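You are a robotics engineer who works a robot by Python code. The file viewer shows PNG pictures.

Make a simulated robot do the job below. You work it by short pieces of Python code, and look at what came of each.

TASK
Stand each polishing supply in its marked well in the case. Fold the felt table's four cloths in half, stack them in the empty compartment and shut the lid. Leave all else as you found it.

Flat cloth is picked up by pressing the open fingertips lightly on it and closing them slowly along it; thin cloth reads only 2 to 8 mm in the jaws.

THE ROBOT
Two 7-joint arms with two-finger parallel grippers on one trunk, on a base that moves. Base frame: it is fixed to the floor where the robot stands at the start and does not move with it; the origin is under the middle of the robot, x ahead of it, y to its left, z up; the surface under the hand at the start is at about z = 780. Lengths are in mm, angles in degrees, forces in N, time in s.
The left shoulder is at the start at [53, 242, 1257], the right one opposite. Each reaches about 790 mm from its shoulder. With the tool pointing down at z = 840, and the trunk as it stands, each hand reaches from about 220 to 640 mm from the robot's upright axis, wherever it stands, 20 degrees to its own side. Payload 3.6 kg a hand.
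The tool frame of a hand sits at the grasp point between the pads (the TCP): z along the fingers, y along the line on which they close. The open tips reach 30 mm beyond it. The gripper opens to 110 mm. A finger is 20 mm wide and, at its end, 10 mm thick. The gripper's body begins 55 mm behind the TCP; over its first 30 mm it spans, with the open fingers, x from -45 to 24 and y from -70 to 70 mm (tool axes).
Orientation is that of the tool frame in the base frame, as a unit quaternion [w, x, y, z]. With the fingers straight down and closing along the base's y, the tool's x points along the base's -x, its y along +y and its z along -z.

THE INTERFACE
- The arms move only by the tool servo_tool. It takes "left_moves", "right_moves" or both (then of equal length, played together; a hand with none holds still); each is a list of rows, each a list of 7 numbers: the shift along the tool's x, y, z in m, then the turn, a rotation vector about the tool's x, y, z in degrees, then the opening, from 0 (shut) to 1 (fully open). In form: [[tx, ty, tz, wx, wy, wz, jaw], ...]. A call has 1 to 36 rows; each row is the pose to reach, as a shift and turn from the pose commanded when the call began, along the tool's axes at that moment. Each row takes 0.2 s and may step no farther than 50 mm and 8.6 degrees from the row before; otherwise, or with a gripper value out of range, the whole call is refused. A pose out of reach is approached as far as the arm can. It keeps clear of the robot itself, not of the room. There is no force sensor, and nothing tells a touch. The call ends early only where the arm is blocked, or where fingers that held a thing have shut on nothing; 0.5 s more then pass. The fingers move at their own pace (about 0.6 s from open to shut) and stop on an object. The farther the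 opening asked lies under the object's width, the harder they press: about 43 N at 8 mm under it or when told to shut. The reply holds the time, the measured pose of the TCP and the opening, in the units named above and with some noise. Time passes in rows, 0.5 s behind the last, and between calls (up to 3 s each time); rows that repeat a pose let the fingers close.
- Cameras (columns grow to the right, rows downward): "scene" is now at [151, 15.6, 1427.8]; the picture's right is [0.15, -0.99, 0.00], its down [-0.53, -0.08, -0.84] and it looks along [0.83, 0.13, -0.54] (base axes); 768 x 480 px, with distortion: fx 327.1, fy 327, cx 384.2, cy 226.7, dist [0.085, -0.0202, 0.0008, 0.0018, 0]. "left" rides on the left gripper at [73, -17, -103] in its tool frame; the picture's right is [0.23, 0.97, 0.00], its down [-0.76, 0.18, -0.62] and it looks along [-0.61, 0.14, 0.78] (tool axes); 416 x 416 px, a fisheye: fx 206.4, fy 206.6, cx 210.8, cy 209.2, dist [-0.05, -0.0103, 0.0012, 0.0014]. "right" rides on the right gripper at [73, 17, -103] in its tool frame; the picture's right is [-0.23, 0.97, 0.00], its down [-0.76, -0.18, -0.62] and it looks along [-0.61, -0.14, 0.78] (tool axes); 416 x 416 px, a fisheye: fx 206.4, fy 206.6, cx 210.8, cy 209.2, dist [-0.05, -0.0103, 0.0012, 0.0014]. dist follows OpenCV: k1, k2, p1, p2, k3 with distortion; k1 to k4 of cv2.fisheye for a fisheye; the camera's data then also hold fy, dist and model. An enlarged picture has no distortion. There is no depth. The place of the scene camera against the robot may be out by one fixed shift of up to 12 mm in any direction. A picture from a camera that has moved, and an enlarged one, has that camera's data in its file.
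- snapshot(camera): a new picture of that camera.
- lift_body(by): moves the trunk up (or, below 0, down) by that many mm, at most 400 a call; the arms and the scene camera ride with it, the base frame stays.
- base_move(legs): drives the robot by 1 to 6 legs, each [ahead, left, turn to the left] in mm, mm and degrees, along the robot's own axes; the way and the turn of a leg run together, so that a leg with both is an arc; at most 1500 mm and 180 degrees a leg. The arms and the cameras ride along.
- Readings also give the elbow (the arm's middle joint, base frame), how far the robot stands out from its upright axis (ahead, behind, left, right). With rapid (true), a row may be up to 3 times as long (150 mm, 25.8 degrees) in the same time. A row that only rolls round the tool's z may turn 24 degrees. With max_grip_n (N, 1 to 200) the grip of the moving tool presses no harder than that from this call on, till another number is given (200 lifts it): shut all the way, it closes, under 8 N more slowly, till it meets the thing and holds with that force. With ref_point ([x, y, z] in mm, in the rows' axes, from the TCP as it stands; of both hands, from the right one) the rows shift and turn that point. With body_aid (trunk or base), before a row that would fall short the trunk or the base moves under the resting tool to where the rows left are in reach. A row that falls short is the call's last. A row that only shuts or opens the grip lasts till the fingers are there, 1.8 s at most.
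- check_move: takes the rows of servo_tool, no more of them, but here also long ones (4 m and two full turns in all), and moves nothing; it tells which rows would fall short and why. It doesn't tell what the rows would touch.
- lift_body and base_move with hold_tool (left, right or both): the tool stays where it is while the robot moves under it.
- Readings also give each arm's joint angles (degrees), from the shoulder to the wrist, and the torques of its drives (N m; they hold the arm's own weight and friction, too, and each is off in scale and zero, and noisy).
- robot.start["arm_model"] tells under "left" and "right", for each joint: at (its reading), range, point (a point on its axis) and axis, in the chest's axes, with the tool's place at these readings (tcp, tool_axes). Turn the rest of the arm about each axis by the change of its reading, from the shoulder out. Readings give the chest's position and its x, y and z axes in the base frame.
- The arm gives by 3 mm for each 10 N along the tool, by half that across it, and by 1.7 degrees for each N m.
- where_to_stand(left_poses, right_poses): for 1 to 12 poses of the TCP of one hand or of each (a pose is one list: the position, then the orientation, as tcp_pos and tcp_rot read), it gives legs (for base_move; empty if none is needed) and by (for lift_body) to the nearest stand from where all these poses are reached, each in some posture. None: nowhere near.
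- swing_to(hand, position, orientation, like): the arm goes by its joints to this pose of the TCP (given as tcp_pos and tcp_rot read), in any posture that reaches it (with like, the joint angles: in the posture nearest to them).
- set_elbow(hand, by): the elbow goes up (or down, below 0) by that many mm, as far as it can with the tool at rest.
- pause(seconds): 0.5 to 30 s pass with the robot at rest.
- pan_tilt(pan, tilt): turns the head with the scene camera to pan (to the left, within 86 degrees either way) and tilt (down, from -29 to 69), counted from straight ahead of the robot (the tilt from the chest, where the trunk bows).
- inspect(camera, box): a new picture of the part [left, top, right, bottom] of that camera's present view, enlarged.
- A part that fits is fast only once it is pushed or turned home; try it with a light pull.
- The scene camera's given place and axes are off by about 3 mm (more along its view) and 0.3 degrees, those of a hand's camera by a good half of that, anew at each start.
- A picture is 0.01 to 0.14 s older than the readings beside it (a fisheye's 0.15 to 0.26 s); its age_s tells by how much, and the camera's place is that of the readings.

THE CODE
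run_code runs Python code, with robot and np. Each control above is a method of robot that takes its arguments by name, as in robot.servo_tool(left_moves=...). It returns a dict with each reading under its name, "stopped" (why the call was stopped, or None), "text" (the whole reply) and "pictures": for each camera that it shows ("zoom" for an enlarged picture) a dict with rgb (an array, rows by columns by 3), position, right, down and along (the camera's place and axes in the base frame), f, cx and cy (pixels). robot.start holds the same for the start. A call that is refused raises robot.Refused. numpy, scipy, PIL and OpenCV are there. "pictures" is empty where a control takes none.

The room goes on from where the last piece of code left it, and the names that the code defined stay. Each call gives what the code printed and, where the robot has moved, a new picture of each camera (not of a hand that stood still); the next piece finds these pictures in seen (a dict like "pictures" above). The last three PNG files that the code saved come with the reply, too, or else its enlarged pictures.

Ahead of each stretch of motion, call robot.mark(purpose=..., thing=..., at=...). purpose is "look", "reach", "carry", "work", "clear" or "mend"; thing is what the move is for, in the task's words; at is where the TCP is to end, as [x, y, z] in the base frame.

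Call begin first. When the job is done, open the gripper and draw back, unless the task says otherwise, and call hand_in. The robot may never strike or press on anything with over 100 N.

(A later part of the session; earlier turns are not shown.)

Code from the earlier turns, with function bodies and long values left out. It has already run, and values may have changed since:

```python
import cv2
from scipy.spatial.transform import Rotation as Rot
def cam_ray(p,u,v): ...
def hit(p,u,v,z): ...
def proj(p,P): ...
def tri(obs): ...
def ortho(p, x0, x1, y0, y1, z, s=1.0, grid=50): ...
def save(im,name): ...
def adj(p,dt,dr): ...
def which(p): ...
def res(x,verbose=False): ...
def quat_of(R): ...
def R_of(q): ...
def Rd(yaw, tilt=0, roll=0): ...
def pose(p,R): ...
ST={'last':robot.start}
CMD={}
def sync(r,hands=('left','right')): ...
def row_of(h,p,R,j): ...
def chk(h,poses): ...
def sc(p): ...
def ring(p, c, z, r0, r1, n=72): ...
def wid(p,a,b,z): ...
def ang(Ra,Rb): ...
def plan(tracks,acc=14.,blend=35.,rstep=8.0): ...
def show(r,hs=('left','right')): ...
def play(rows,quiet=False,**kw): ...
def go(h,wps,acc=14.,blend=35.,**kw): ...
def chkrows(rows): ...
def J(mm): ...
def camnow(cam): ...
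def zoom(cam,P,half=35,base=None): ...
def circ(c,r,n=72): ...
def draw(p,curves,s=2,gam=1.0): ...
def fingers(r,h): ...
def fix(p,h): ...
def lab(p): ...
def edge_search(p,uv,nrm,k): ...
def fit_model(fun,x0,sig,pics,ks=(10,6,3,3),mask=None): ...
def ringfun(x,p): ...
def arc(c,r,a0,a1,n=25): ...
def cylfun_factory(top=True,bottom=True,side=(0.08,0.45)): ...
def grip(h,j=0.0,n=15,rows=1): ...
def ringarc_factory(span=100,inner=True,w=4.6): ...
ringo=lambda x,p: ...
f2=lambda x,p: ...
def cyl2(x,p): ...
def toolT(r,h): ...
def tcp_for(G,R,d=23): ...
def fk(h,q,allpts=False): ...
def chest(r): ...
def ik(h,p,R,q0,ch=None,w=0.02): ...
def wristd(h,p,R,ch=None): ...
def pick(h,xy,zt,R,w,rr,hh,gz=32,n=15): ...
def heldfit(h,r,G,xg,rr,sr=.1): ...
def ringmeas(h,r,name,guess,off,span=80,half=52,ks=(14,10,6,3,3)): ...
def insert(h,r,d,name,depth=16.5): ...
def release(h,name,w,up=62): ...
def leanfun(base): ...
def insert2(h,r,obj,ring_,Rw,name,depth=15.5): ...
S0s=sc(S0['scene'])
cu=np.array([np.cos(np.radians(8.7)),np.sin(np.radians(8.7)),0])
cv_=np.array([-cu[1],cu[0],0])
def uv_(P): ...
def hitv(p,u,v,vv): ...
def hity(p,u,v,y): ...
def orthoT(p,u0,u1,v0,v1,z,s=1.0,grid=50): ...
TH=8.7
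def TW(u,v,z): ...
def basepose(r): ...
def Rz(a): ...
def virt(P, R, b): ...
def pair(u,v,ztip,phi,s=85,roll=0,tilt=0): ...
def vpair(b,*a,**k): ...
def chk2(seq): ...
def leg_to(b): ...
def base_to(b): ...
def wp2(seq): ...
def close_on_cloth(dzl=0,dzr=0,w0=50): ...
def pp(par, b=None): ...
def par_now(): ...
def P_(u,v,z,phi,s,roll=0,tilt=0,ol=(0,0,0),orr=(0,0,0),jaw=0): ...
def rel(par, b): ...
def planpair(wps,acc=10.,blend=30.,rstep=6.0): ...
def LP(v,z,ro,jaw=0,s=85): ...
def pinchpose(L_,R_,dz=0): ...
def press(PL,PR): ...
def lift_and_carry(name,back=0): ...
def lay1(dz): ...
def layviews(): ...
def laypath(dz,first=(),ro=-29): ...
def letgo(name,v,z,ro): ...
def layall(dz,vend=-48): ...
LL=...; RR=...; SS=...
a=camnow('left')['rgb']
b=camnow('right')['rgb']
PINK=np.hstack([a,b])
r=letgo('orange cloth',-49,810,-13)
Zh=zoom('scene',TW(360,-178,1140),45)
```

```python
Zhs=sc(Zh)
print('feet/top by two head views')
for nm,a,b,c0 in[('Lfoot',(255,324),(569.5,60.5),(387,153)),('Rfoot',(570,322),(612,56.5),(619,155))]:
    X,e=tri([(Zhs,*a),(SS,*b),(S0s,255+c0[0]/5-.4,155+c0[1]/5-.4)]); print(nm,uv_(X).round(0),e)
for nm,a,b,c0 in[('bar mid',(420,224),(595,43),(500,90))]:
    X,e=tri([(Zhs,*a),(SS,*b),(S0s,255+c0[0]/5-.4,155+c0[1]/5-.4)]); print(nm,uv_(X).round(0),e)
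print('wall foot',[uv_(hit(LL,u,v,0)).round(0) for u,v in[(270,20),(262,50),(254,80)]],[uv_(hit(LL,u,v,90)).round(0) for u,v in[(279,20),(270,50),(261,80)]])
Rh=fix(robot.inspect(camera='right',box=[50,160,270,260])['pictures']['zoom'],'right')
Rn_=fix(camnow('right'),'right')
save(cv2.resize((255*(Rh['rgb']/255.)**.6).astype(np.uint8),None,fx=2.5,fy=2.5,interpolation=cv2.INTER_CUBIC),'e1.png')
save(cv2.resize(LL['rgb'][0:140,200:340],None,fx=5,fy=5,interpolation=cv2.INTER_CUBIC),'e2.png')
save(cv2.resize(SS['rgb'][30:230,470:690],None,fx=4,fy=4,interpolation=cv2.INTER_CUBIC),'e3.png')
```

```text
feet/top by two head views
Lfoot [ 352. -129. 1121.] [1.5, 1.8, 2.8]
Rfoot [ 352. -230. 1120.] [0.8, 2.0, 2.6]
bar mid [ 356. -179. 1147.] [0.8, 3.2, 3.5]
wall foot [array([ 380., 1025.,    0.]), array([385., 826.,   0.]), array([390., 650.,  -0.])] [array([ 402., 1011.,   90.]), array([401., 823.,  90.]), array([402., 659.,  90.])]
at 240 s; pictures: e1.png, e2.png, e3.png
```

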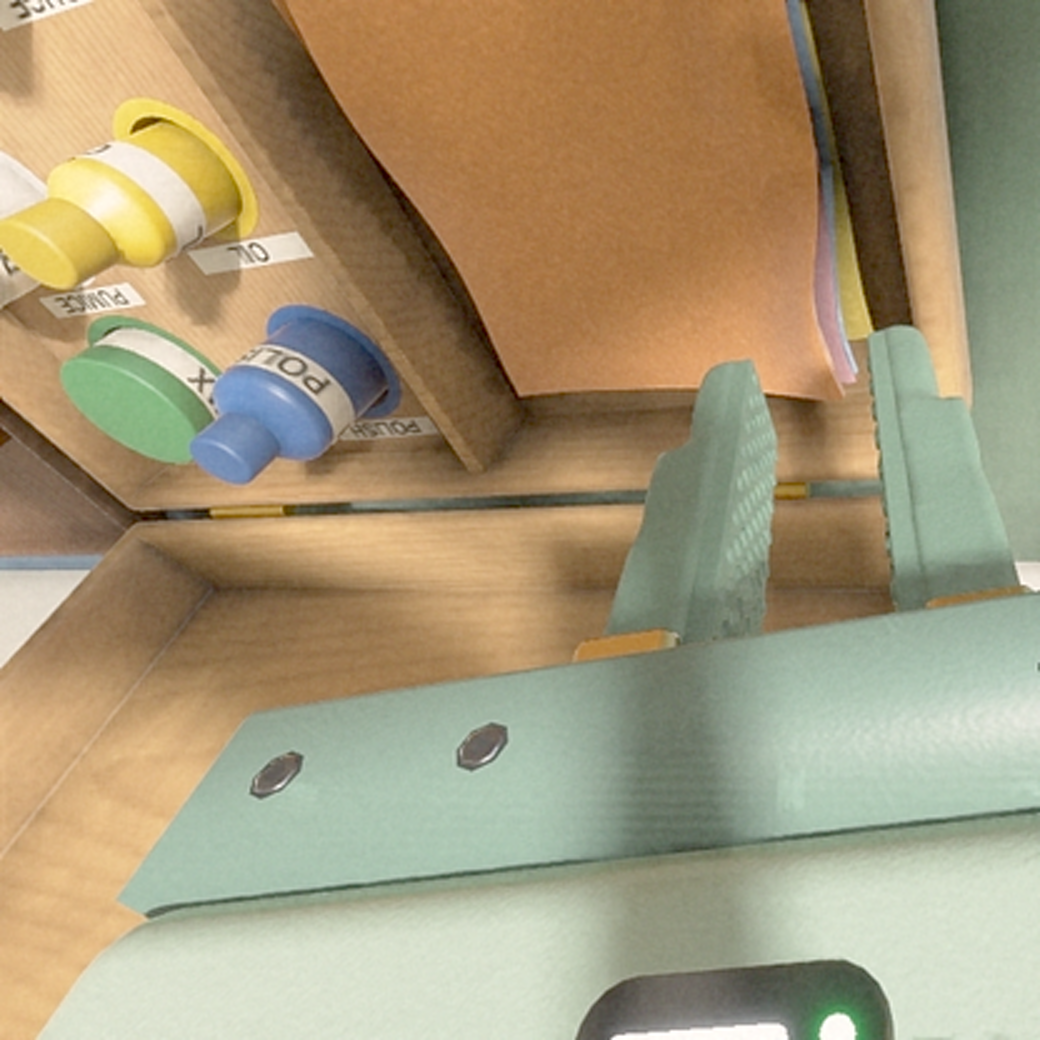

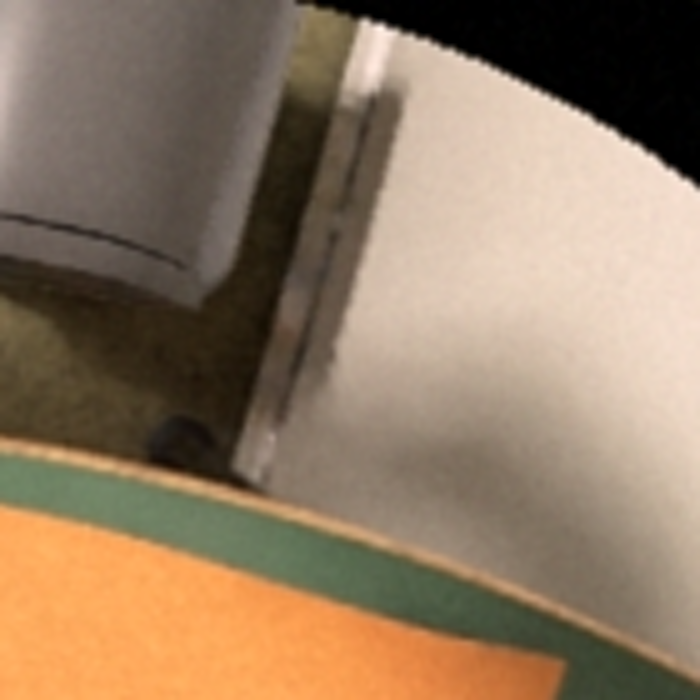

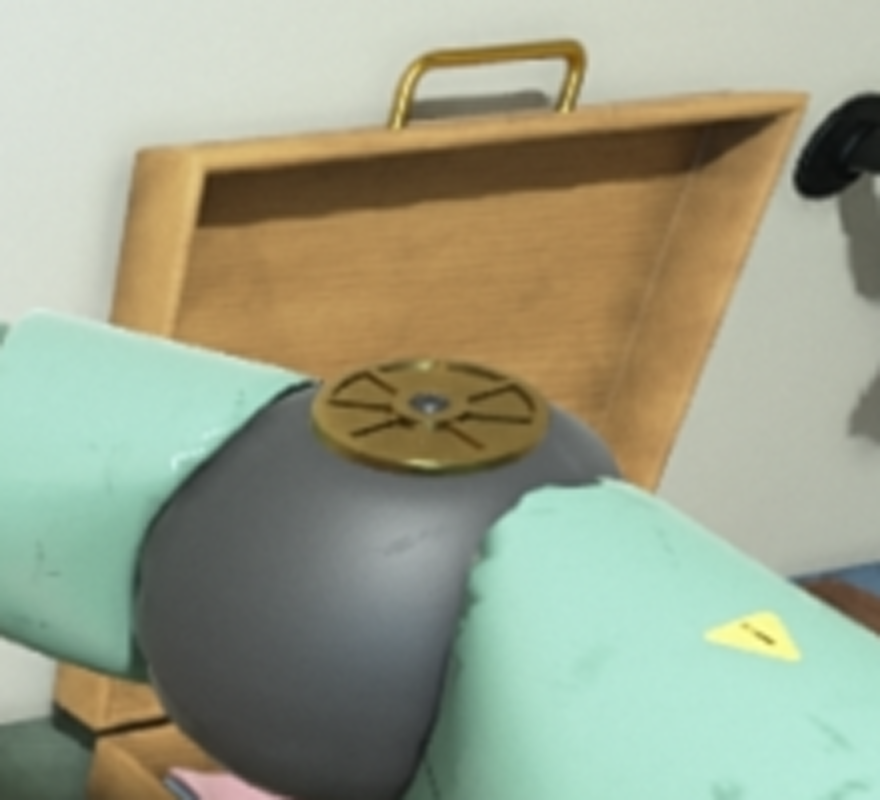

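```python
for u,v in[(790,492),(248,513)]:
    print('pin ray',[uv_(hit(Rh,u/2.5-.3,v/2.5-.3,z_)).round(1) for z_ in(820,825,830)])
print('carry cam',uv_(RR['position']).round(0),uv_(Rh['position']).round(0))
Zp=sc(zoom('scene',TW(297,-285,828),22)); save(Zp['rgb'],'e1.png'); print(uv_(Zp['position']))
def lidpose(bar,pitch,depth=13):
    R=Rd(TH-90,0,90-pitch); return TW(*bar)-(30-depth)*R[:,2],R
def arcbar(bar0,hinge,deg):
    d=np.array([bar0[0]-hinge[0],bar0[2]-hinge[1]]); a=np.radians(deg)
    return np.array([hinge[0]+d[0]*np.cos(a)-d[1]*np.sin(a),bar0[1],hinge[1]+d[0]*np.sin(a)+d[1]*np.cos(a)])
o,hd=basepose(ST['last'])
for nm,cp,pitchc in[('trunk0',[33.3,3.5,1258.4],5.24),('trunk-50',[48,3.5,1208],7.9)]:
    ch=(o+Rz(hd)@np.array(cp),Rz(hd)@Rot.from_euler('y',pitchc,degrees=True).as_matrix())
    q=np.array([110,10,-100,60,-120,60,-80.])
    for deg in(0,20,40,60,80,98):
        p,R=lidpose(arcbar([356,-182,1145],[298,826],deg),38+deg*0.08)
        q,e=ik('right',p,R,q,ch); print(nm,deg,q.round(0),round(e,1),round(wristd('right',p,R,ch)),uv_(p).round(0))
```

```text
pin ray [array([301.8, -61.9, 820. ]), array([297.3, -59.6, 825. ]), array([292.9, -57.4, 830. ])]
pin ray [array([ 299.5, -297.4,  820. ]), array([ 295.1, -288.2,  825. ]), array([ 290.7, -279.1,  830. ])]
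carry cam [ 217.  454. 1015.] [150.  15. 991.]
[-239.18232043  -29.39661395 1247.79607821]
trunk0 0 [ 103.   33. -103.   60. -138.   59.  -48.] 0.0 549 [ 343. -182. 1155.]
trunk0 20 [ 110.   48. -107.   97. -151.   76.  -34.] 0.0 443 [ 230. -182. 1156.]
trunk0 40 [ 111.   54. -112.  122. -163.   90.  -23.] 0.0 344 [ 125. -182. 1119.]
trunk0 60 [ 129.   37. -147.  135. -164.   81.   15.] 9.6 277 [  38. -182. 1047.]
trunk0 80 [ 114.   26. -147.  132. -164.   86.   25.] 38.2 278 [ -18. -182.  950.]
trunk0 98 [  98.   20. -147.  118. -164.   83.   28.] 55.2 337 [ -38. -182.  851.]
trunk-50 0 [ 112.   36. -103.   64. -136.   65.  -51.] 0.0 539 [ 343. -182. 1155.]
trunk-50 20 [ 120.   49. -107.   99. -147.   81.  -39.] 0.0 434 [ 230. -182. 1156.]
trunk-50 40 [ 122.   56. -111.  125. -157.   94.  -28.] 0.0 331 [ 125. -182. 1119.]
trunk-50 60 [ 136.   46. -140.  142. -164.   90.    4.] 0.1 252 [  38. -182. 1047.]
trunk-50 80 [ 126.   28. -147.  142. -164.   90.   25.] 28.5 237 [ -18. -182.  950.]
trunk-50 98 [ 109.   21. -147.  129. -164.   89.   29.] 50.7 288 [ -38. -182.  851.]
at 240 s; pictures: e1.png
```

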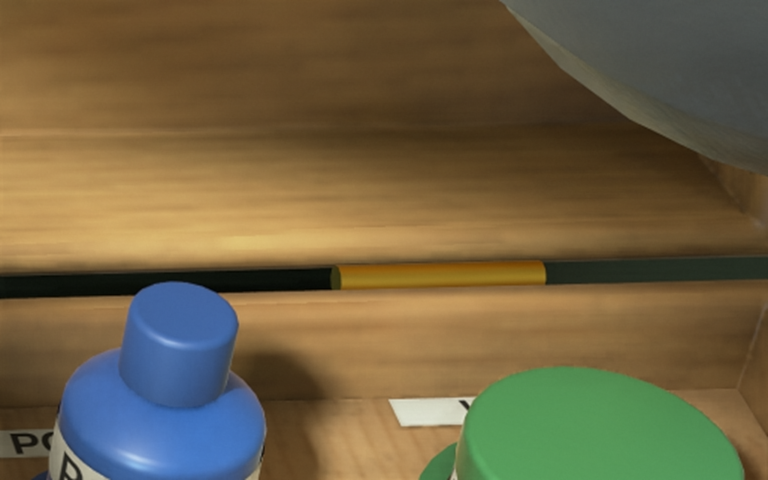

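```python
ch0=(o+Rz(hd)@np.array([33.3,3.5,1258.4]),Rz(hd)@Rot.from_euler('y',5.24,degrees=True).as_matrix())
def tryarc(q0,p0,p1,phi=-90,ch=ch0,h='right',tilt=0):
    q=np.array(q0,float); out=[]
    for deg in(0,20,40,60,80,98):
        pit=p0+(p1-p0)*(deg/98)
        R=Rd(TH+phi,tilt,(90-pit)*(1 if phi<0 else -1)); p=TW(*arcbar([356,-182,1145],[298,826],deg))-17*R[:,2]
        q,e=ik(h,p,R,q,ch); out.append((deg,q.round(0),round(e,1)))
    return out
for lab_,q0,p0,p1,phi in[('flip',[103,33,-103,60,60,-59,100],38,50,-90),('flip+90',[103,33,-103,60,60,-59,-80],38,50,90),('steep',[110,10,-100,60,-120,60,-80],38,75,-90),('steep2',[110,10,-100,60,-120,60,-80],38,85,-90)]:
    print(lab_)
    for x in tryarc(q0,p0,p1,phi): print('  ',x)
print([uv_(hit(Zp,440,275,z_)).round(1) for z_ in(824,829,834)])
```

```text
flip
   (0, array([ 98.,  34., -92.,  60.,  69., -64., 162.]), 0.0)
   (20, array([  66.,   38.,  -43.,   96.,   61., -106.,  172.]), 0.0)
   (40, array([  39.,   19.,  -14.,  121.,   57., -138.,  172.]), 0.0)
   (60, array([  20.,   16.,  -15.,  136.,   47., -137.,  172.]), 0.0)
   (80, array([   2.,   24.,  -23.,  136.,   28., -114.,  172.]), 0.0)
   (98, array([ -5.,  27., -29., 124.,  13., -91., 172.]), 0.0)
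flip+90
   (0, array([ 98.,  34., -92.,  60.,  69., -64., -18.]), 0.0)
   (20, array([101.,  48., -94.,  96.,  71., -83.,   5.]), 0.0)
   (40, array([100.,  56., -98., 121.,  72., -96.,  26.]), 0.0)
   (60, array([  92.,   57., -104.,  136.,   66., -105.,   44.]), 0.0)
   (80, array([  78.,   53., -111.,  136.,   50., -107.,   56.]), 0.0)
   (98, array([  67.,   47., -118.,  124.,   36.,  -99.,   59.]), 0.0)
steep
   (0, array([ 103.,   33., -103.,   60., -138.,   59.,  -48.]), 0.0)
   (20, array([ 112.,   46., -107.,   92., -142.,   77.,  -40.]), 0.0)
   (40, array([ 114.,   53., -110.,  115., -144.,   87.,  -32.]), 0.0)
   (60, array([ 108.,   55., -114.,  128., -149.,   91.,  -22.]), 0.0)
   (80, array([  95.,   53., -118.,  130., -157.,   86.,  -12.]), 0.0)
   (98, array([  81.,   48., -119.,  118., -158.,   76.,   -8.]), 0.0)
steep2
   (0, array([ 103.,   33., -103.,   60., -138.,   59.,  -48.]), 0.0)
   (20, array([ 112.,   45., -107.,   91., -139.,   77.,  -43.]), 0.0)
   (40, array([ 115.,   52., -110.,  112., -139.,   87.,  -36.]), 0.0)
   (60, array([ 109.,   55., -112.,  124., -140.,   89.,  -27.]), 0.0)
   (80, array([  96.,   53., -116.,  125., -143.,   83.,  -19.]), 0.0)
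   (98, array([  82.,   48., -116.,  112., -140.,   72.,  -19.]), 0.0)
[array([ 297.4, -287.2,  824. ]), array([ 291.1, -284.2,  829. ]), array([ 284.8, -281.1,  834. ])]
at 240 s; pictures: none, as the robot has not moved
```

```python
BAR=np.array([356,-183,1144.5]); HINGE=[296,824.5]
pg,Rg2=lidpose(BAR,38,14)
pre_=pg-135*Rg2[:,2]-[0,0,170]
Rmid=Rd(TH-42,2,14)
tr={'right':[(TW(195,-95,985),Rmid,J(21),42),(pre_,Rg2,J(21),42)],
    'left':[(TW(-10,130,945),Rd(TH-12,0,-5),J(40),42),(TW(-80,270,950),Rd(TH-20),J(60),42)]}
rows=plan(tr,blend=60); c=chkrows(rows); print(c,len(rows['left']),uv_(pre_).round(0))
robot.mark(purpose='reach',thing='lid',at=[float(a) for a in pg])
if c.startswith('every'):
    r=play(rows)
    r=robot.lift_body(by=170); ST['last']=r; sync(r); show(r)
    print(uv_(CMD['right'][0]).round(1),ang(CMD['right'][1],Rg2))
```

```text
every row is in reach 16 [ 237. -183. 1067.]
right tcp [ 666.3  161.8 1067.8] err [-0.2 -0.2  0.3] 0.2 gap 21.1 q [124.7, 53.9, -97.2, 108.3, -152.7, 92.5, -44.5] elbow [432.1, -136.3, 1153.0]
left tcp [285.1 561.8 950.6] err [0.5 0.  0.6] 0.2 gap 59.3 q [127.8, 51.8, -106.7, 120.1, 134.8, -102.0, 61.8] elbow [49.9, 729.9, 1160.9]
t 243.7 stopped None chest [41.6, 212.0, 1088.5]
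left tcp [ 285.4  562.2 1119.5] err [0. 0. 0.] 0.0 gap 59.3 q [114.9, 46.3, -105.1, 106.4, 135.1, -103.6, 54.8] elbow [30.2, 697.0, 1325.9]
right tcp [ 666.8  161.9 1236.1] err [0. 0. 0.] 0.0 gap 21.1 q [109.0, 47.1, -91.3, 93.6, -152.4, 88.2, -49.8] elbow [398.8, -122.1, 1309.1]
t 246.2 stopped None chest [-9.1, 189.0, 1255.5]
[ 237.3 -183.1 1236.1] 0.1978385928525722
at 246 s; pictures: scene, right, left
```

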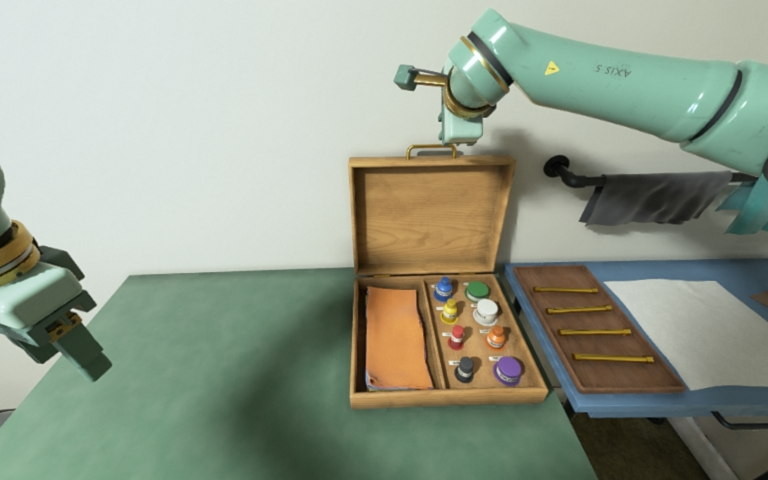

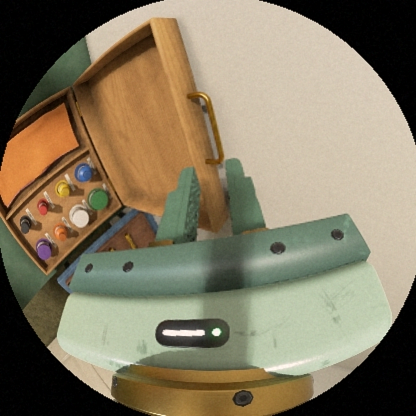

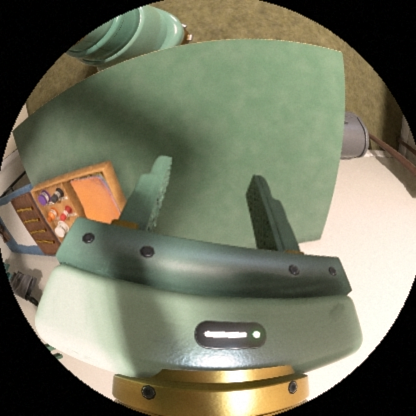

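```python
save(zoom('scene',TW(140,-178,810),72)['rgb'],'e1.png')
Hh=fix(zoom('right',TW(354,-183,1135),50),'right')
def handlemodel(b,rad=4):
    u,v,z=b[:3]; n=np.array([np.sin(np.radians(8)),0,np.cos(np.radians(8))])
    bar=np.array([TW(u,v+t,z) for t in np.linspace(-42,42,15)])
    legs=[np.array([TW(u-n[0]*t,v+s*50.5,z-n[2]*t) for t in np.linspace(8,27,6)]) for s in(-1,1)]
    return [bar]+legs
save(draw(Hh,handlemodel(BAR),gam=.8),'e2.png')
```

```text
at 246 s; pictures: e1.png, e2.png
```

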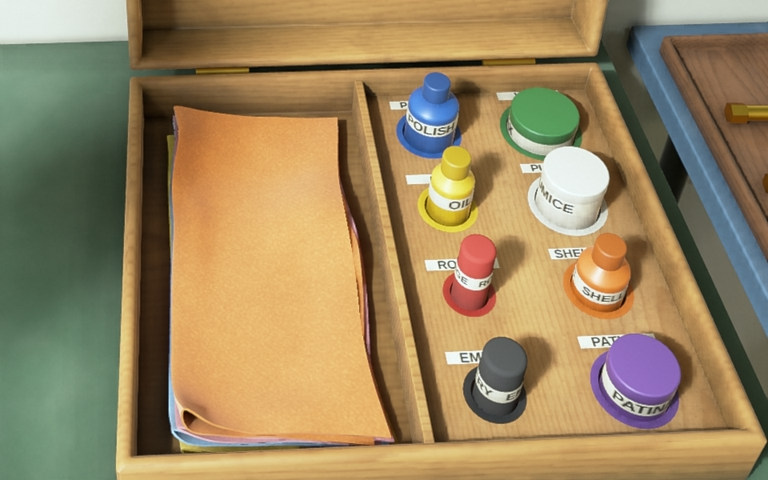

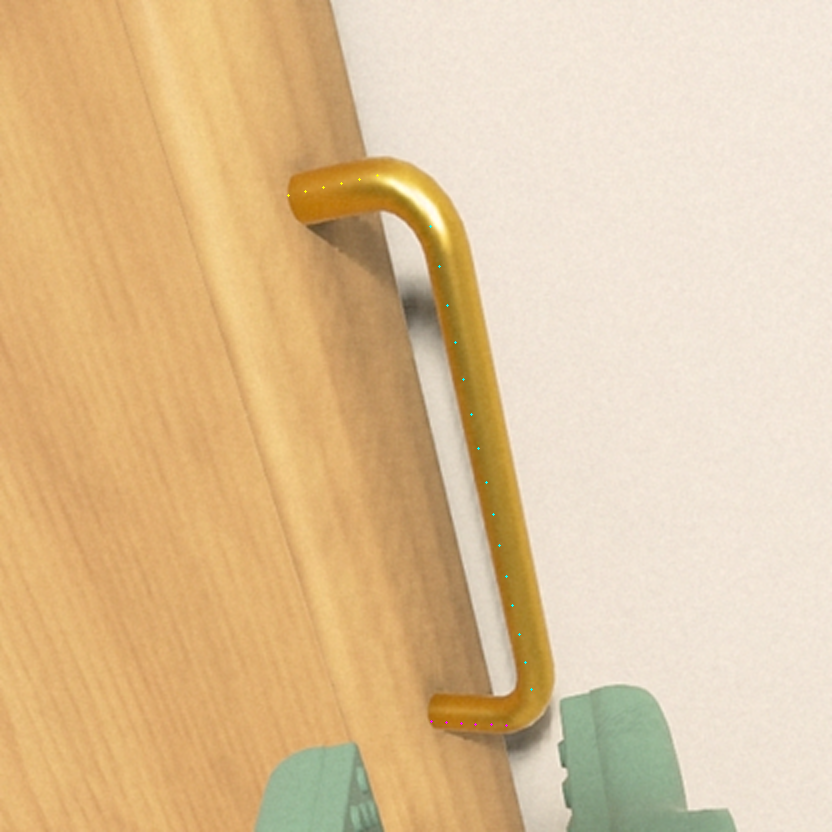

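```python
up=np.cross(Rg2[:,2],-cv_); up=up*np.sign(up[2])
r=go('right',[(pg-42*Rg2[:,2]+3*up,Rg2,J(21),35)])
Hh2=fix(zoom('right',TW(354,-183,1135),85),'right')
def hsil(x,p):
    u,v,z,hw,rad,a=x; n=np.sin(np.radians(a))*cu+np.cos(np.radians(a))*np.array([0,0,1.]); c=TW(u,v,z); cam=np.array(p['position']); out=[]
    def sil(pts,ax):
        d=pts-cam; d-=np.outer(d@ax,ax); D=np.linalg.norm(d,axis=1)[:,None]; e=np.cross(ax,d/D)
        return [pts+s*rad*e*np.sqrt(1-(rad/D)**2)-rad*rad/D*d/D for s in(-1,1)]
    out+=sil(np.array([c+t*cv_ for t in np.linspace(-25,38,24)]),cv_)
    for s in(-1,1): out+=sil(np.array([c+s*hw*cv_-t*n for t in np.linspace(13,23,8)]),n)
    return out
x1,q=fit_model(hsil,[358,-183,1145,49.5,4,8],[10,10,10,3,.5,2],[Hh],ks=(10,6,3,3)); print(x1.round(1),q)
save(np.hstack([draw(Hh,hsil(x1,Hh),gam=.8),draw(Hh2,hsil(x1,Hh2),gam=.8)]),'e2.png')
```

```text
right tcp [ 740.1  172.8 1184. ] err [-0.6 -0.5  1.4] 0.3 gap 21.1 q [100.2, 39.4, -89.5, 73.2, -150.5, 73.4, -51.7] elbow [414.1, -78.1, 1277.0]
t 247.8 stopped None chest [-9.6, 188.7, 1255.6]
[ 359.3 -183.4 1144.1   49.5    3.7    7.8] (0.01, 80, 80)
at 248 s; pictures: scene, right, e2.png
```

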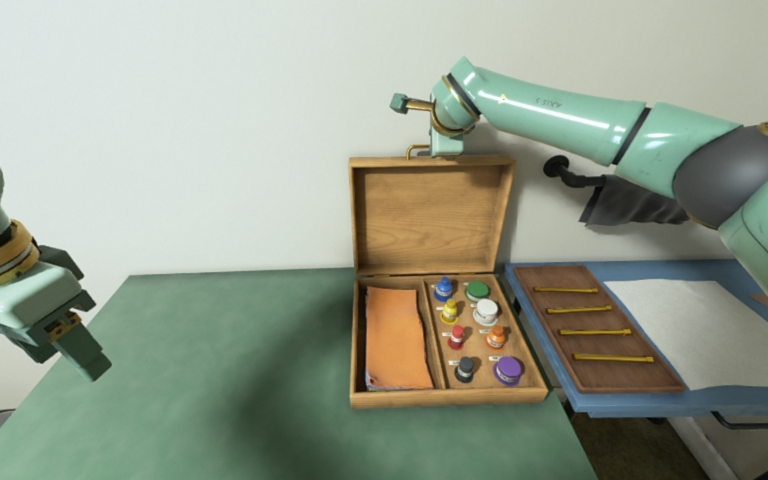

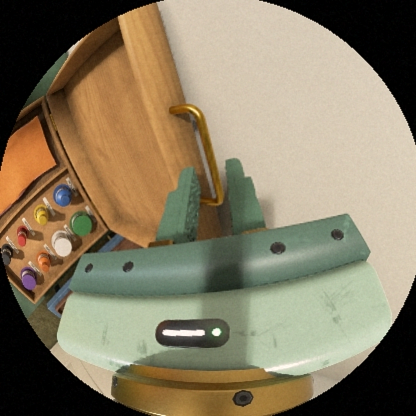

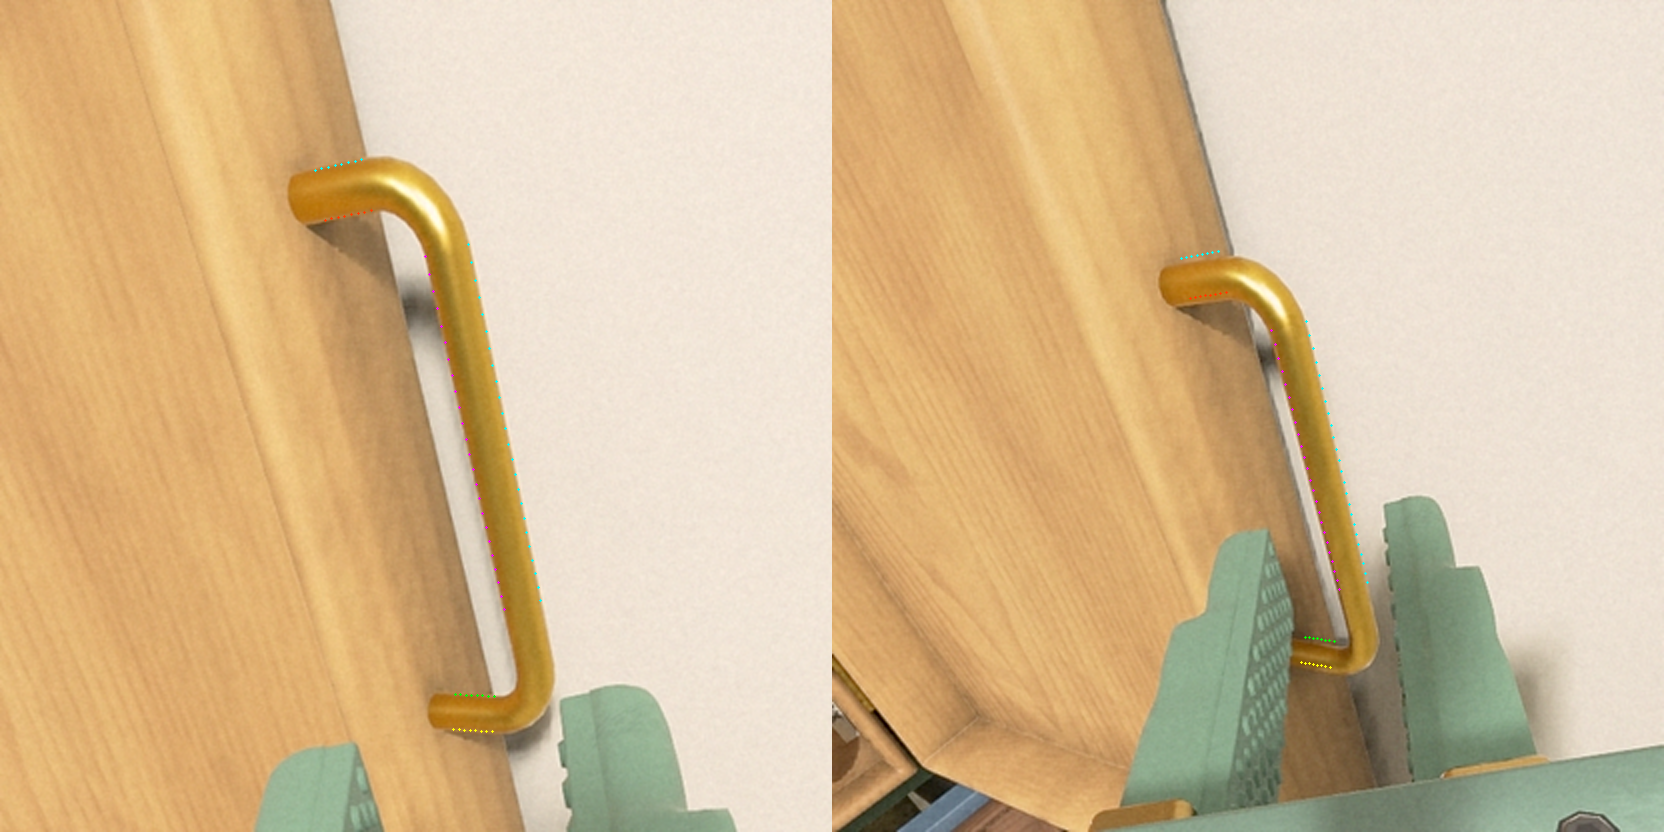

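```python
x2,q=fit_model(hsil,[359,-183.4,1144,50,3.8,8],[10,10,10,1,.3,2],[Hh,Hh2],ks=(8,5,3,3)); print(x2.round(1),q)
x3,q=fit_model(hsil,[359,-183.4,1144,50,3.8,8],[10,10,10,.1,.3,2],[Hh2],ks=(8,5,3,3)); print(x3.round(1),q)
BAR=np.array([(x2[0]+x3[0])/2,-183.5,(x2[2]+x3[2])/2]); print(BAR)
d_=BAR[[0,2]]-HINGE; print('radius',np.linalg.norm(d_),'angle',np.degrees(np.arctan2(d_[1],d_[0])))
def arcrows(a0,a1,n,total=98.,p0=38,p1=76,j=0,ease=True,depth=14):
    s=np.arange(1,n+1)/n
    if ease: s=0.5*s+0.5*(0.5-0.5*np.cos(np.pi*s))
    return [(*lidpose(arcbar(BAR,HINGE,a),p0+(p1-p0)*a/total,depth),j) for a in a0+(a1-a0)*s]
pg,Rg2=lidpose(BAR,38,14)
for p1 in(76,68):
    print(p1,chkrows({'right':[(pg,Rg2,0)]+arcrows(0,98,30,p1=p1)}))
print([arcbar(BAR,HINGE,a).round(1) for a in(94,96,98,100)])
```

```text
[ 354.4 -181.6 1148.2   48.3    3.6    7.5] (0.04, 150, 160)
[ 359.4 -185.  1143.5   50.     3.7    7.7] (0.02, 80, 80)
[ 356.91455546 -183.5        1145.85954931]
radius 327.0818597823424 angle 79.26677293611574
76 every row is in reach
68 every row is in reach
[array([ -28.8, -183.5,  862.8]), array([ -30. , -183.5,  851.5]), array([ -30.7, -183.5,  840.1]), array([ -31.1, -183.5,  828.7])]
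at 248 s; pictures: scene
```

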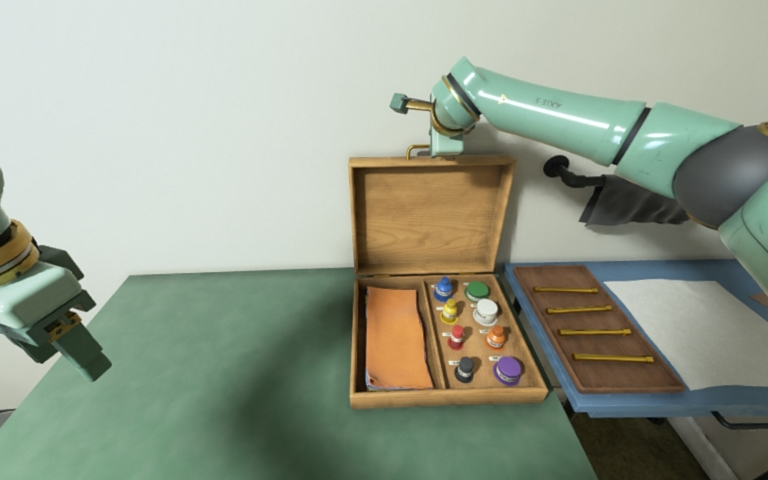

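```python
BAR=np.array([358.5,-184,1144.0]); pg,Rg2=lidpose(BAR,38,14)
r=go('right',[(pg+1.5*up,Rg2,J(20),12)],acc=6)
r=play({'right':[(pg,Rg2,0)]},max_grip_n=15)
Hh3=fix(robot.inspect(camera='right',box=[150,110,270,230])['pictures']['zoom'],'right')
save(draw(Hh3,hsil(np.array([*BAR,50,3.7,7.7]),Hh3),gam=.8),'e2.png')
print(r['right_joint torques'])
```

```text
right tcp [ 774.5  177.  1156.2] err [-0.7 -0.6  1.2] 0.3 gap 21.1 q [96.3, 33.9, -87.9, 60.1, -147.8, 65.4, -54.5] elbow [419.1, -49.1, 1259.8]
t 249.3 stopped None chest [-9.6, 188.8, 1255.6]
right tcp [ 773.4  177.  1155.1] err [-0.8 -0.4  1.2] 0.1 gap 7.8 q [96.2, 34.0, -87.9, 60.3, -147.7, 65.6, -54.4] elbow [419.1, -49.1, 1259.8]
t 250.4 stopped None chest [-9.8, 189.1, 1255.6]
[20.45, -0.09, 7.27, 0.15, -0.98, -0.95, -0.28]
at 250 s; pictures: scene, right, e2.png
```

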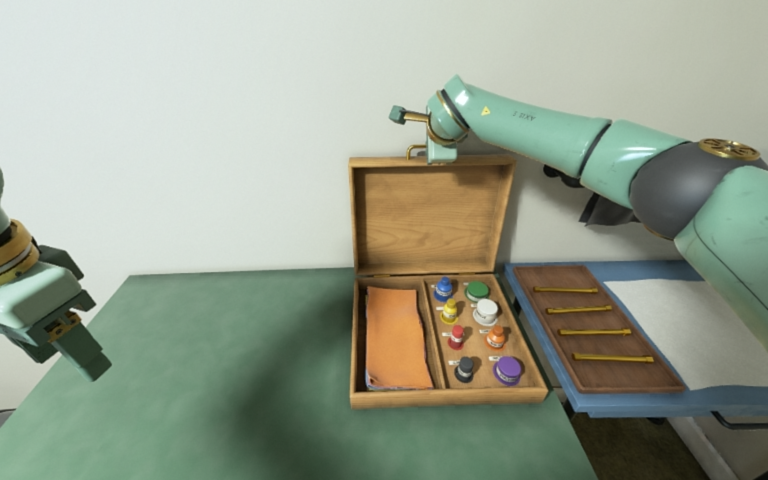

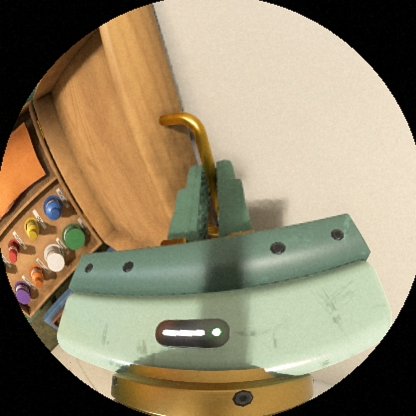

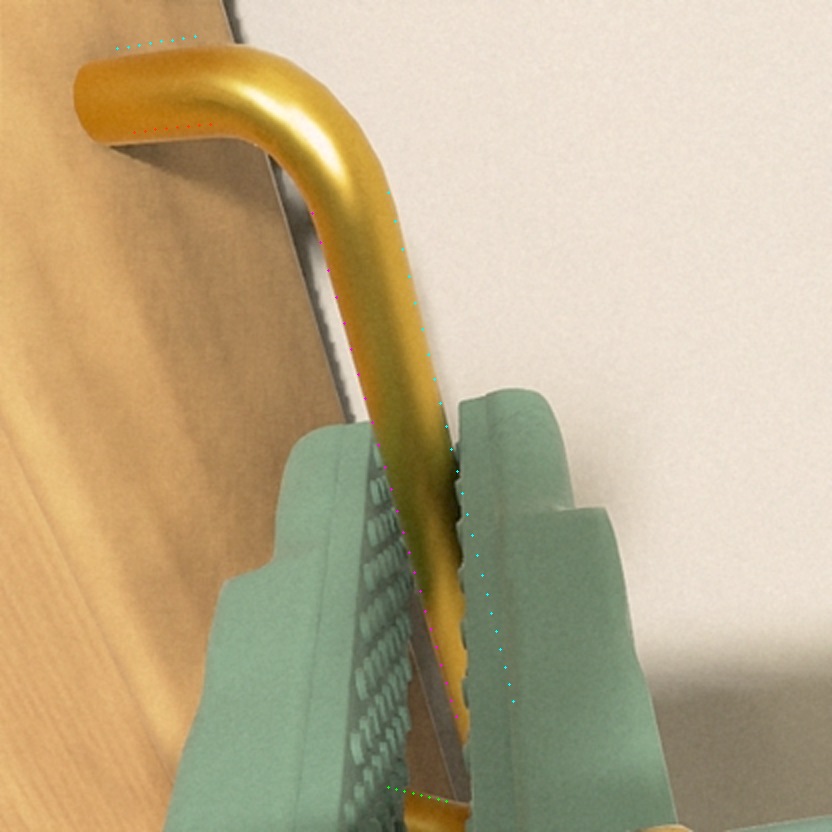

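```python
robot.mark(purpose='work',thing='lid',at=[float(a) for a in lidpose(arcbar(BAR,HINGE,97),70,14)[0]])
r=play({'right':arcrows(0,52,16,p1=70)})
Hh3=fix(robot.inspect(camera='right',box=[150,110,270,230])['pictures']['zoom'],'right')
b=arcbar(BAR,HINGE,52)
save(draw(Hh3,hsil(np.array([*b,50,3.7,7.7-52]),Hh3),gam=.8),'e2.png')
print(r['right_joint torques'])
```

```text
right tcp [ 503.8  135.8 1085.3] err [-1.2 -0.4  1.7] 0.4 gap 7.8 q [99.1, 57.1, -97.2, 126.7, -157.3, 100.5, -32.6] elbow [383.9, -168.8, 1263.1]
t 254.0 stopped None chest [-10.0, 189.0, 1255.6]
[11.3, -1.67, 6.76, 0.03, -0.81, -0.39, 0.2]
at 254 s; pictures: scene, right, e2.png
```

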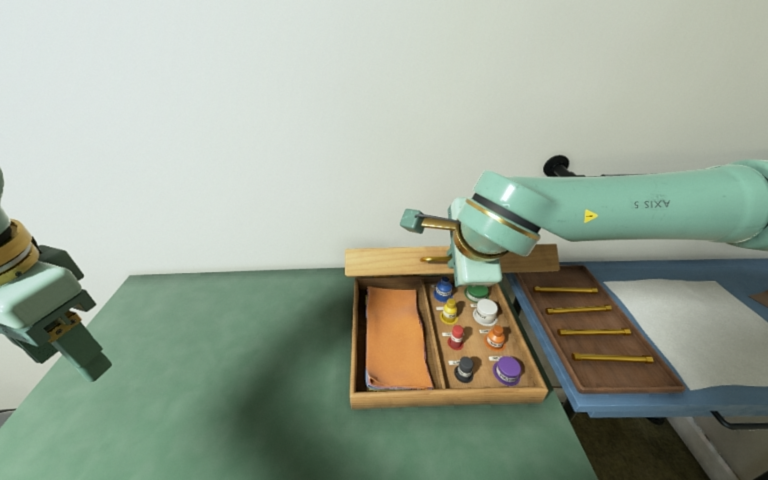

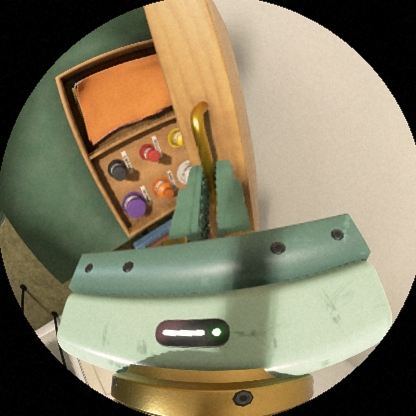

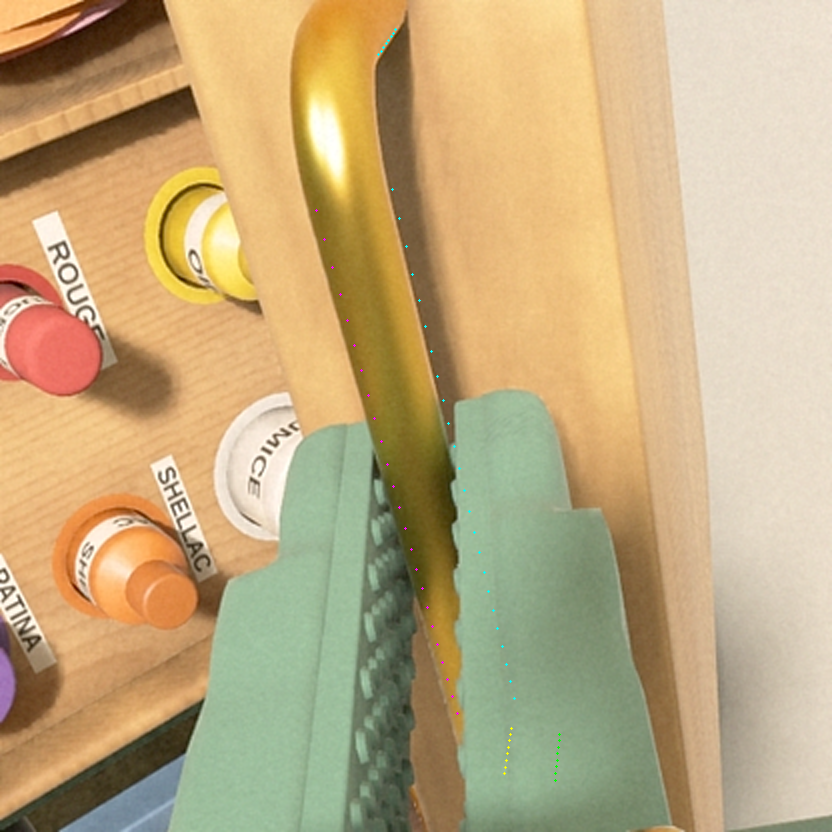

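```python
rows={'right':arcrows(52,93,13,p1=70)[:-1]+[(*lidpose(arcbar(BAR,HINGE,a),38+32*a/98,14),0) for a in(93.4,95,96.4,97.6)]}
c=chkrows(rows); print(c)
if c.startswith('every'):
    r=play(rows)
    print(r['right_joint torques'])
    Hh3=fix(robot.inspect(camera='right',box=[140,60,300,220])['pictures']['zoom'],'right')
    save(draw(Hh3,[],gam=.8),'e2.png')
    save(zoom('scene',TW(0,-40,822),22)['rgb'],'e1.png')
```

```text
every row is in reach
right tcp [398.  118.2 861.7] err [-0.3 -1.7  2.5] 0.9 gap 7.8 q [93.2, 41.2, -136.2, 122.4, -164.1, 72.4, 10.1] elbow [409.0, -96.8, 1226.8]
t 257.5 stopped None chest [-11.3, 188.0, 1258.7]
[11.01, -1.84, 4.99, 1.65, -0.46, -0.7, 0.18]
at 258 s; pictures: scene, right, e2.png, e1.png
```

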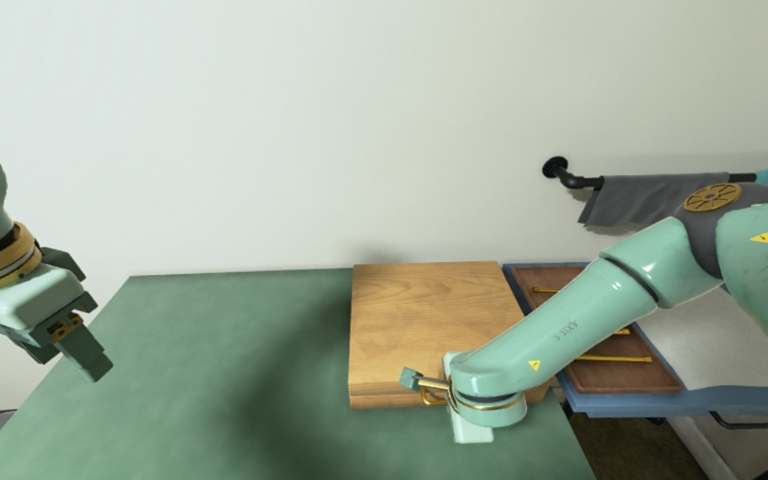

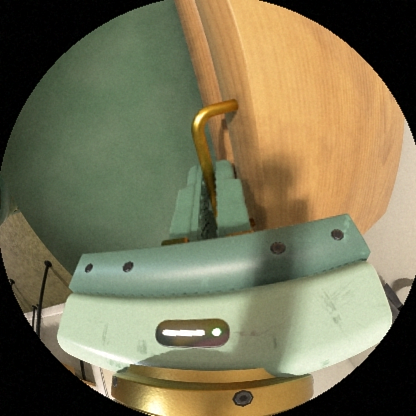

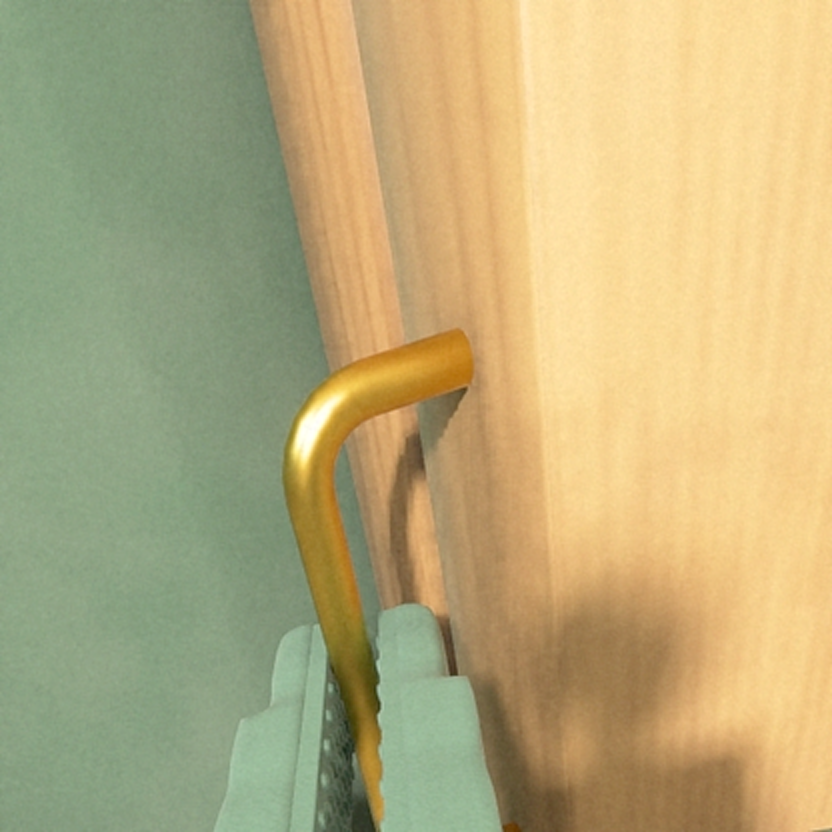

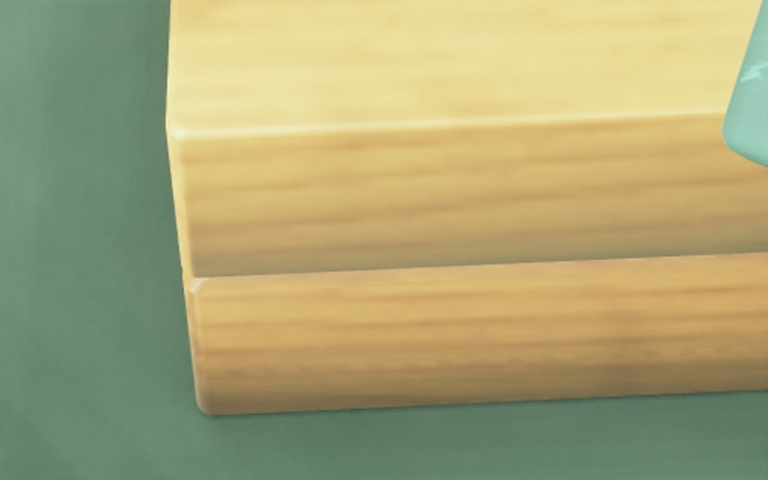

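```python
Ls=fix(zoom('left',TW(120,0,822),38),'left')
seam=np.array([TW(u,0,825) for u in np.linspace(0,294,12)]); top_=seam+[0,0,42]
save(draw(Ls,[seam,top_],gam=.8),'e1.png')
```

```text
at 258 s; pictures: e1.png
```

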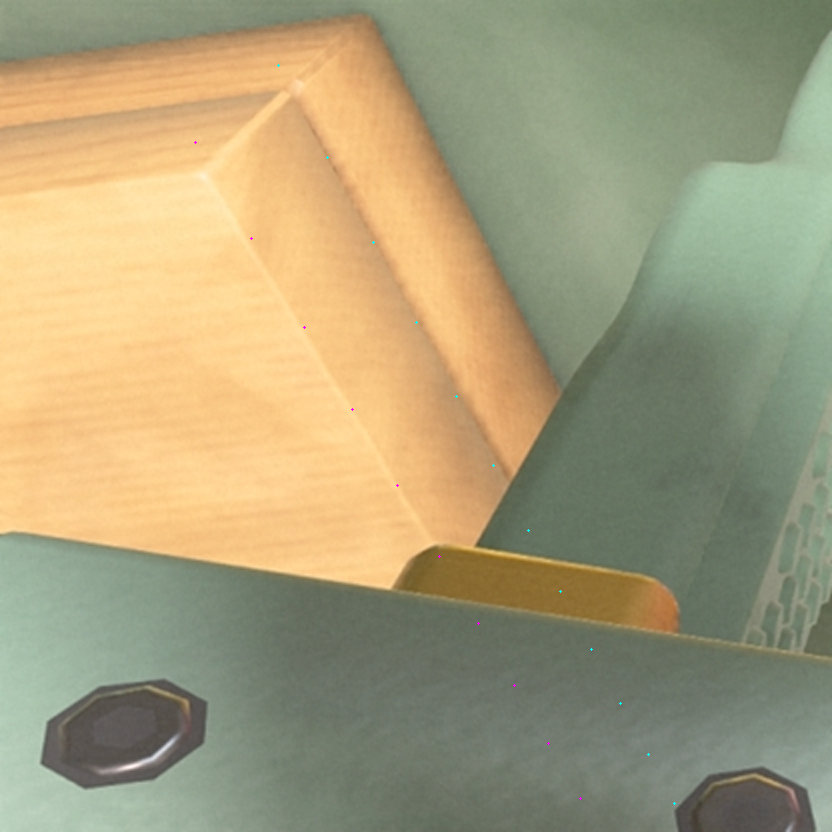

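```python
p0,Rc0,_=CMD['right']; p0=p0.copy()
endp=TW(-60,-330,1030)
robot.mark(purpose='clear',thing='lid',at=[float(a) for a in endp])
r=play({'right':[(p0,Rc0,J(17))]},quiet=True,max_grip_n=200)
tr={'right':[(p0-40*Rc0[:,2],Rc0,J(17),14),(p0-75*Rc0[:,2]+[0,0,25]-25*cv_,Rd(TH-85,0,12),J(40),30),(endp,Rd(TH-50),1.0,42)],
    'left':[(CMD['left'][0],CMD['left'][1],J(60),14),(CMD['left'][0],CMD['left'][1],J(70),30),(CMD['left'][0],CMD['left'][1],1.0,42)]}
rows=plan(tr,blend=20); c=chkrows(rows); print(c)
if c.startswith('every'):
    r=play(rows)
    save(zoom('scene',TW(100,-178,840),105)['rgb'],'e1.png')
    save(zoom('scene',TW(0,-178,822),70)['rgb'],'e2.png')
```

```text
every row is in reach
right tcp [ 394.9  -29.  1030.8] err [-0.2 -0.7  0.8] 0.1 gap 109.6 q [118.0, 86.9, -121.2, 133.7, -125.9, 100.0, -98.6] elbow [273.1, -288.9, 1259.0]
left tcp [ 285.1  561.9 1121. ] err [-0.3 -0.3  1.5] 0.4 gap 108.0 q [114.6, 46.5, -105.0, 106.5, 134.7, -103.2, 54.6] elbow [29.1, 697.9, 1327.0]
t 261.1 stopped None chest [-10.1, 188.5, 1257.9]
at 261 s; pictures: scene, right, left, e1.png, e2.png
```

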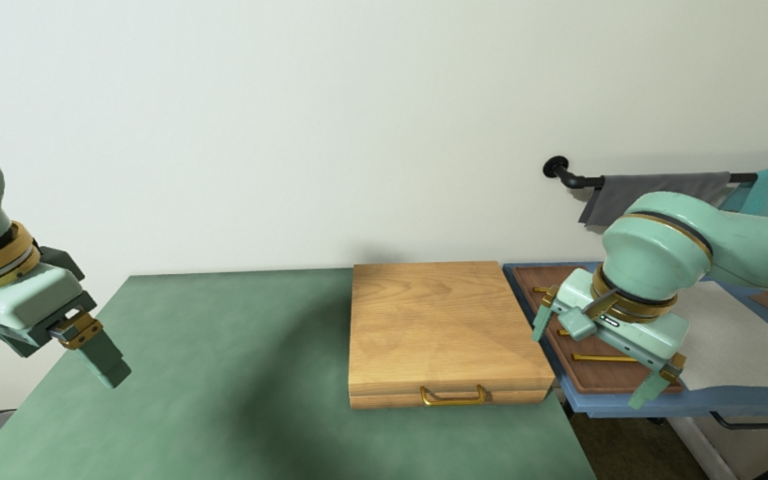

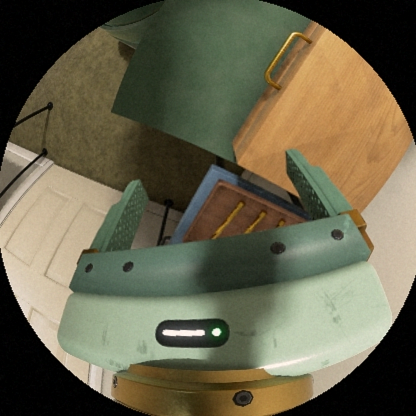

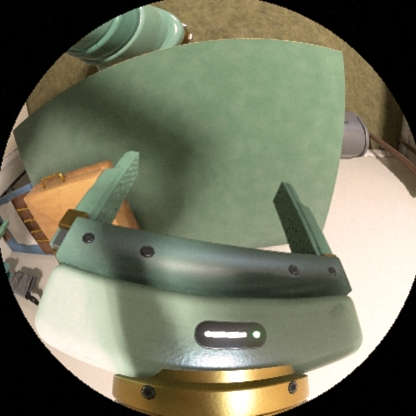

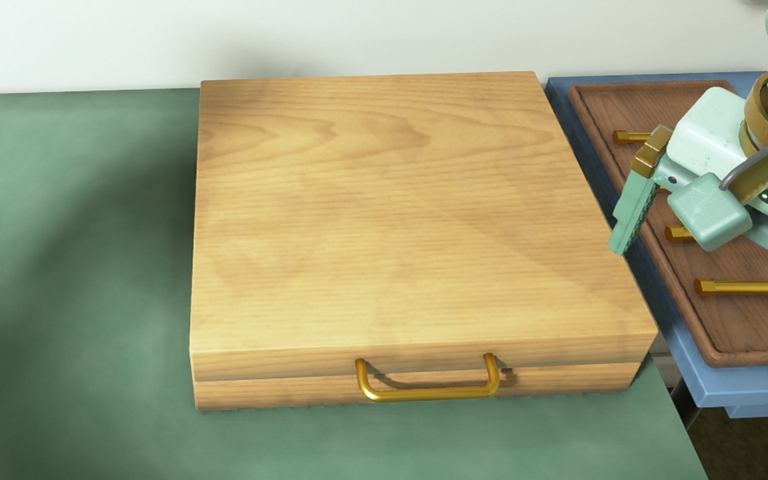

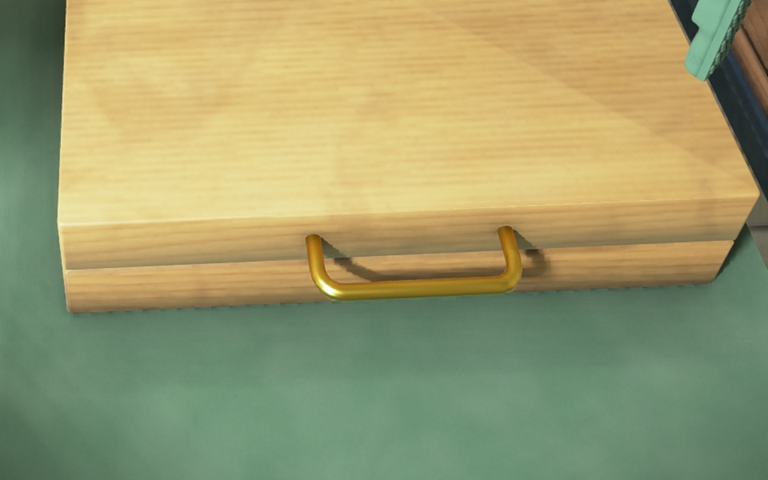

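```python
Z1=zoom('scene',TW(0,-40,822),22); Z2=zoom('scene',TW(0,-330,822),22)
Ls2=fix(zoom('left',TW(60,0,822),26),'left')
Rs2=fix(zoom('right',TW(0,-330,822),30),'right')
save(np.hstack([Z1['rgb'][:,100:500],Z2['rgb'][:,250:700]]),'e1.png')
save(np.hstack([draw(Ls2,[],s=2,gam=.9),draw(Rs2,[],s=2,gam=.8)]),'e2.png')
Zt=zoom('scene',TW(100,-178,840),105)
print([uv_(hit(Zt,u,v,868)).round(1) for u,v in[(190,350),(657,332),(201,81),(533,71)]])
print([uv_(hit(Zt,u,v,781)).round(1) for u,v in[(197,409),(628,389)]])
```

```text
[array([ -2.8,  -6.1, 868. ]), array([  -4.8, -361.4,  868. ]), array([292.5,  -5.6, 868. ]), array([ 292. , -361.9,  868. ])]
[array([ -4.3,  -6.4, 781. ]), array([  -4.5, -363.1,  781. ])]
at 261 s; pictures: e1.png, e2.png
```

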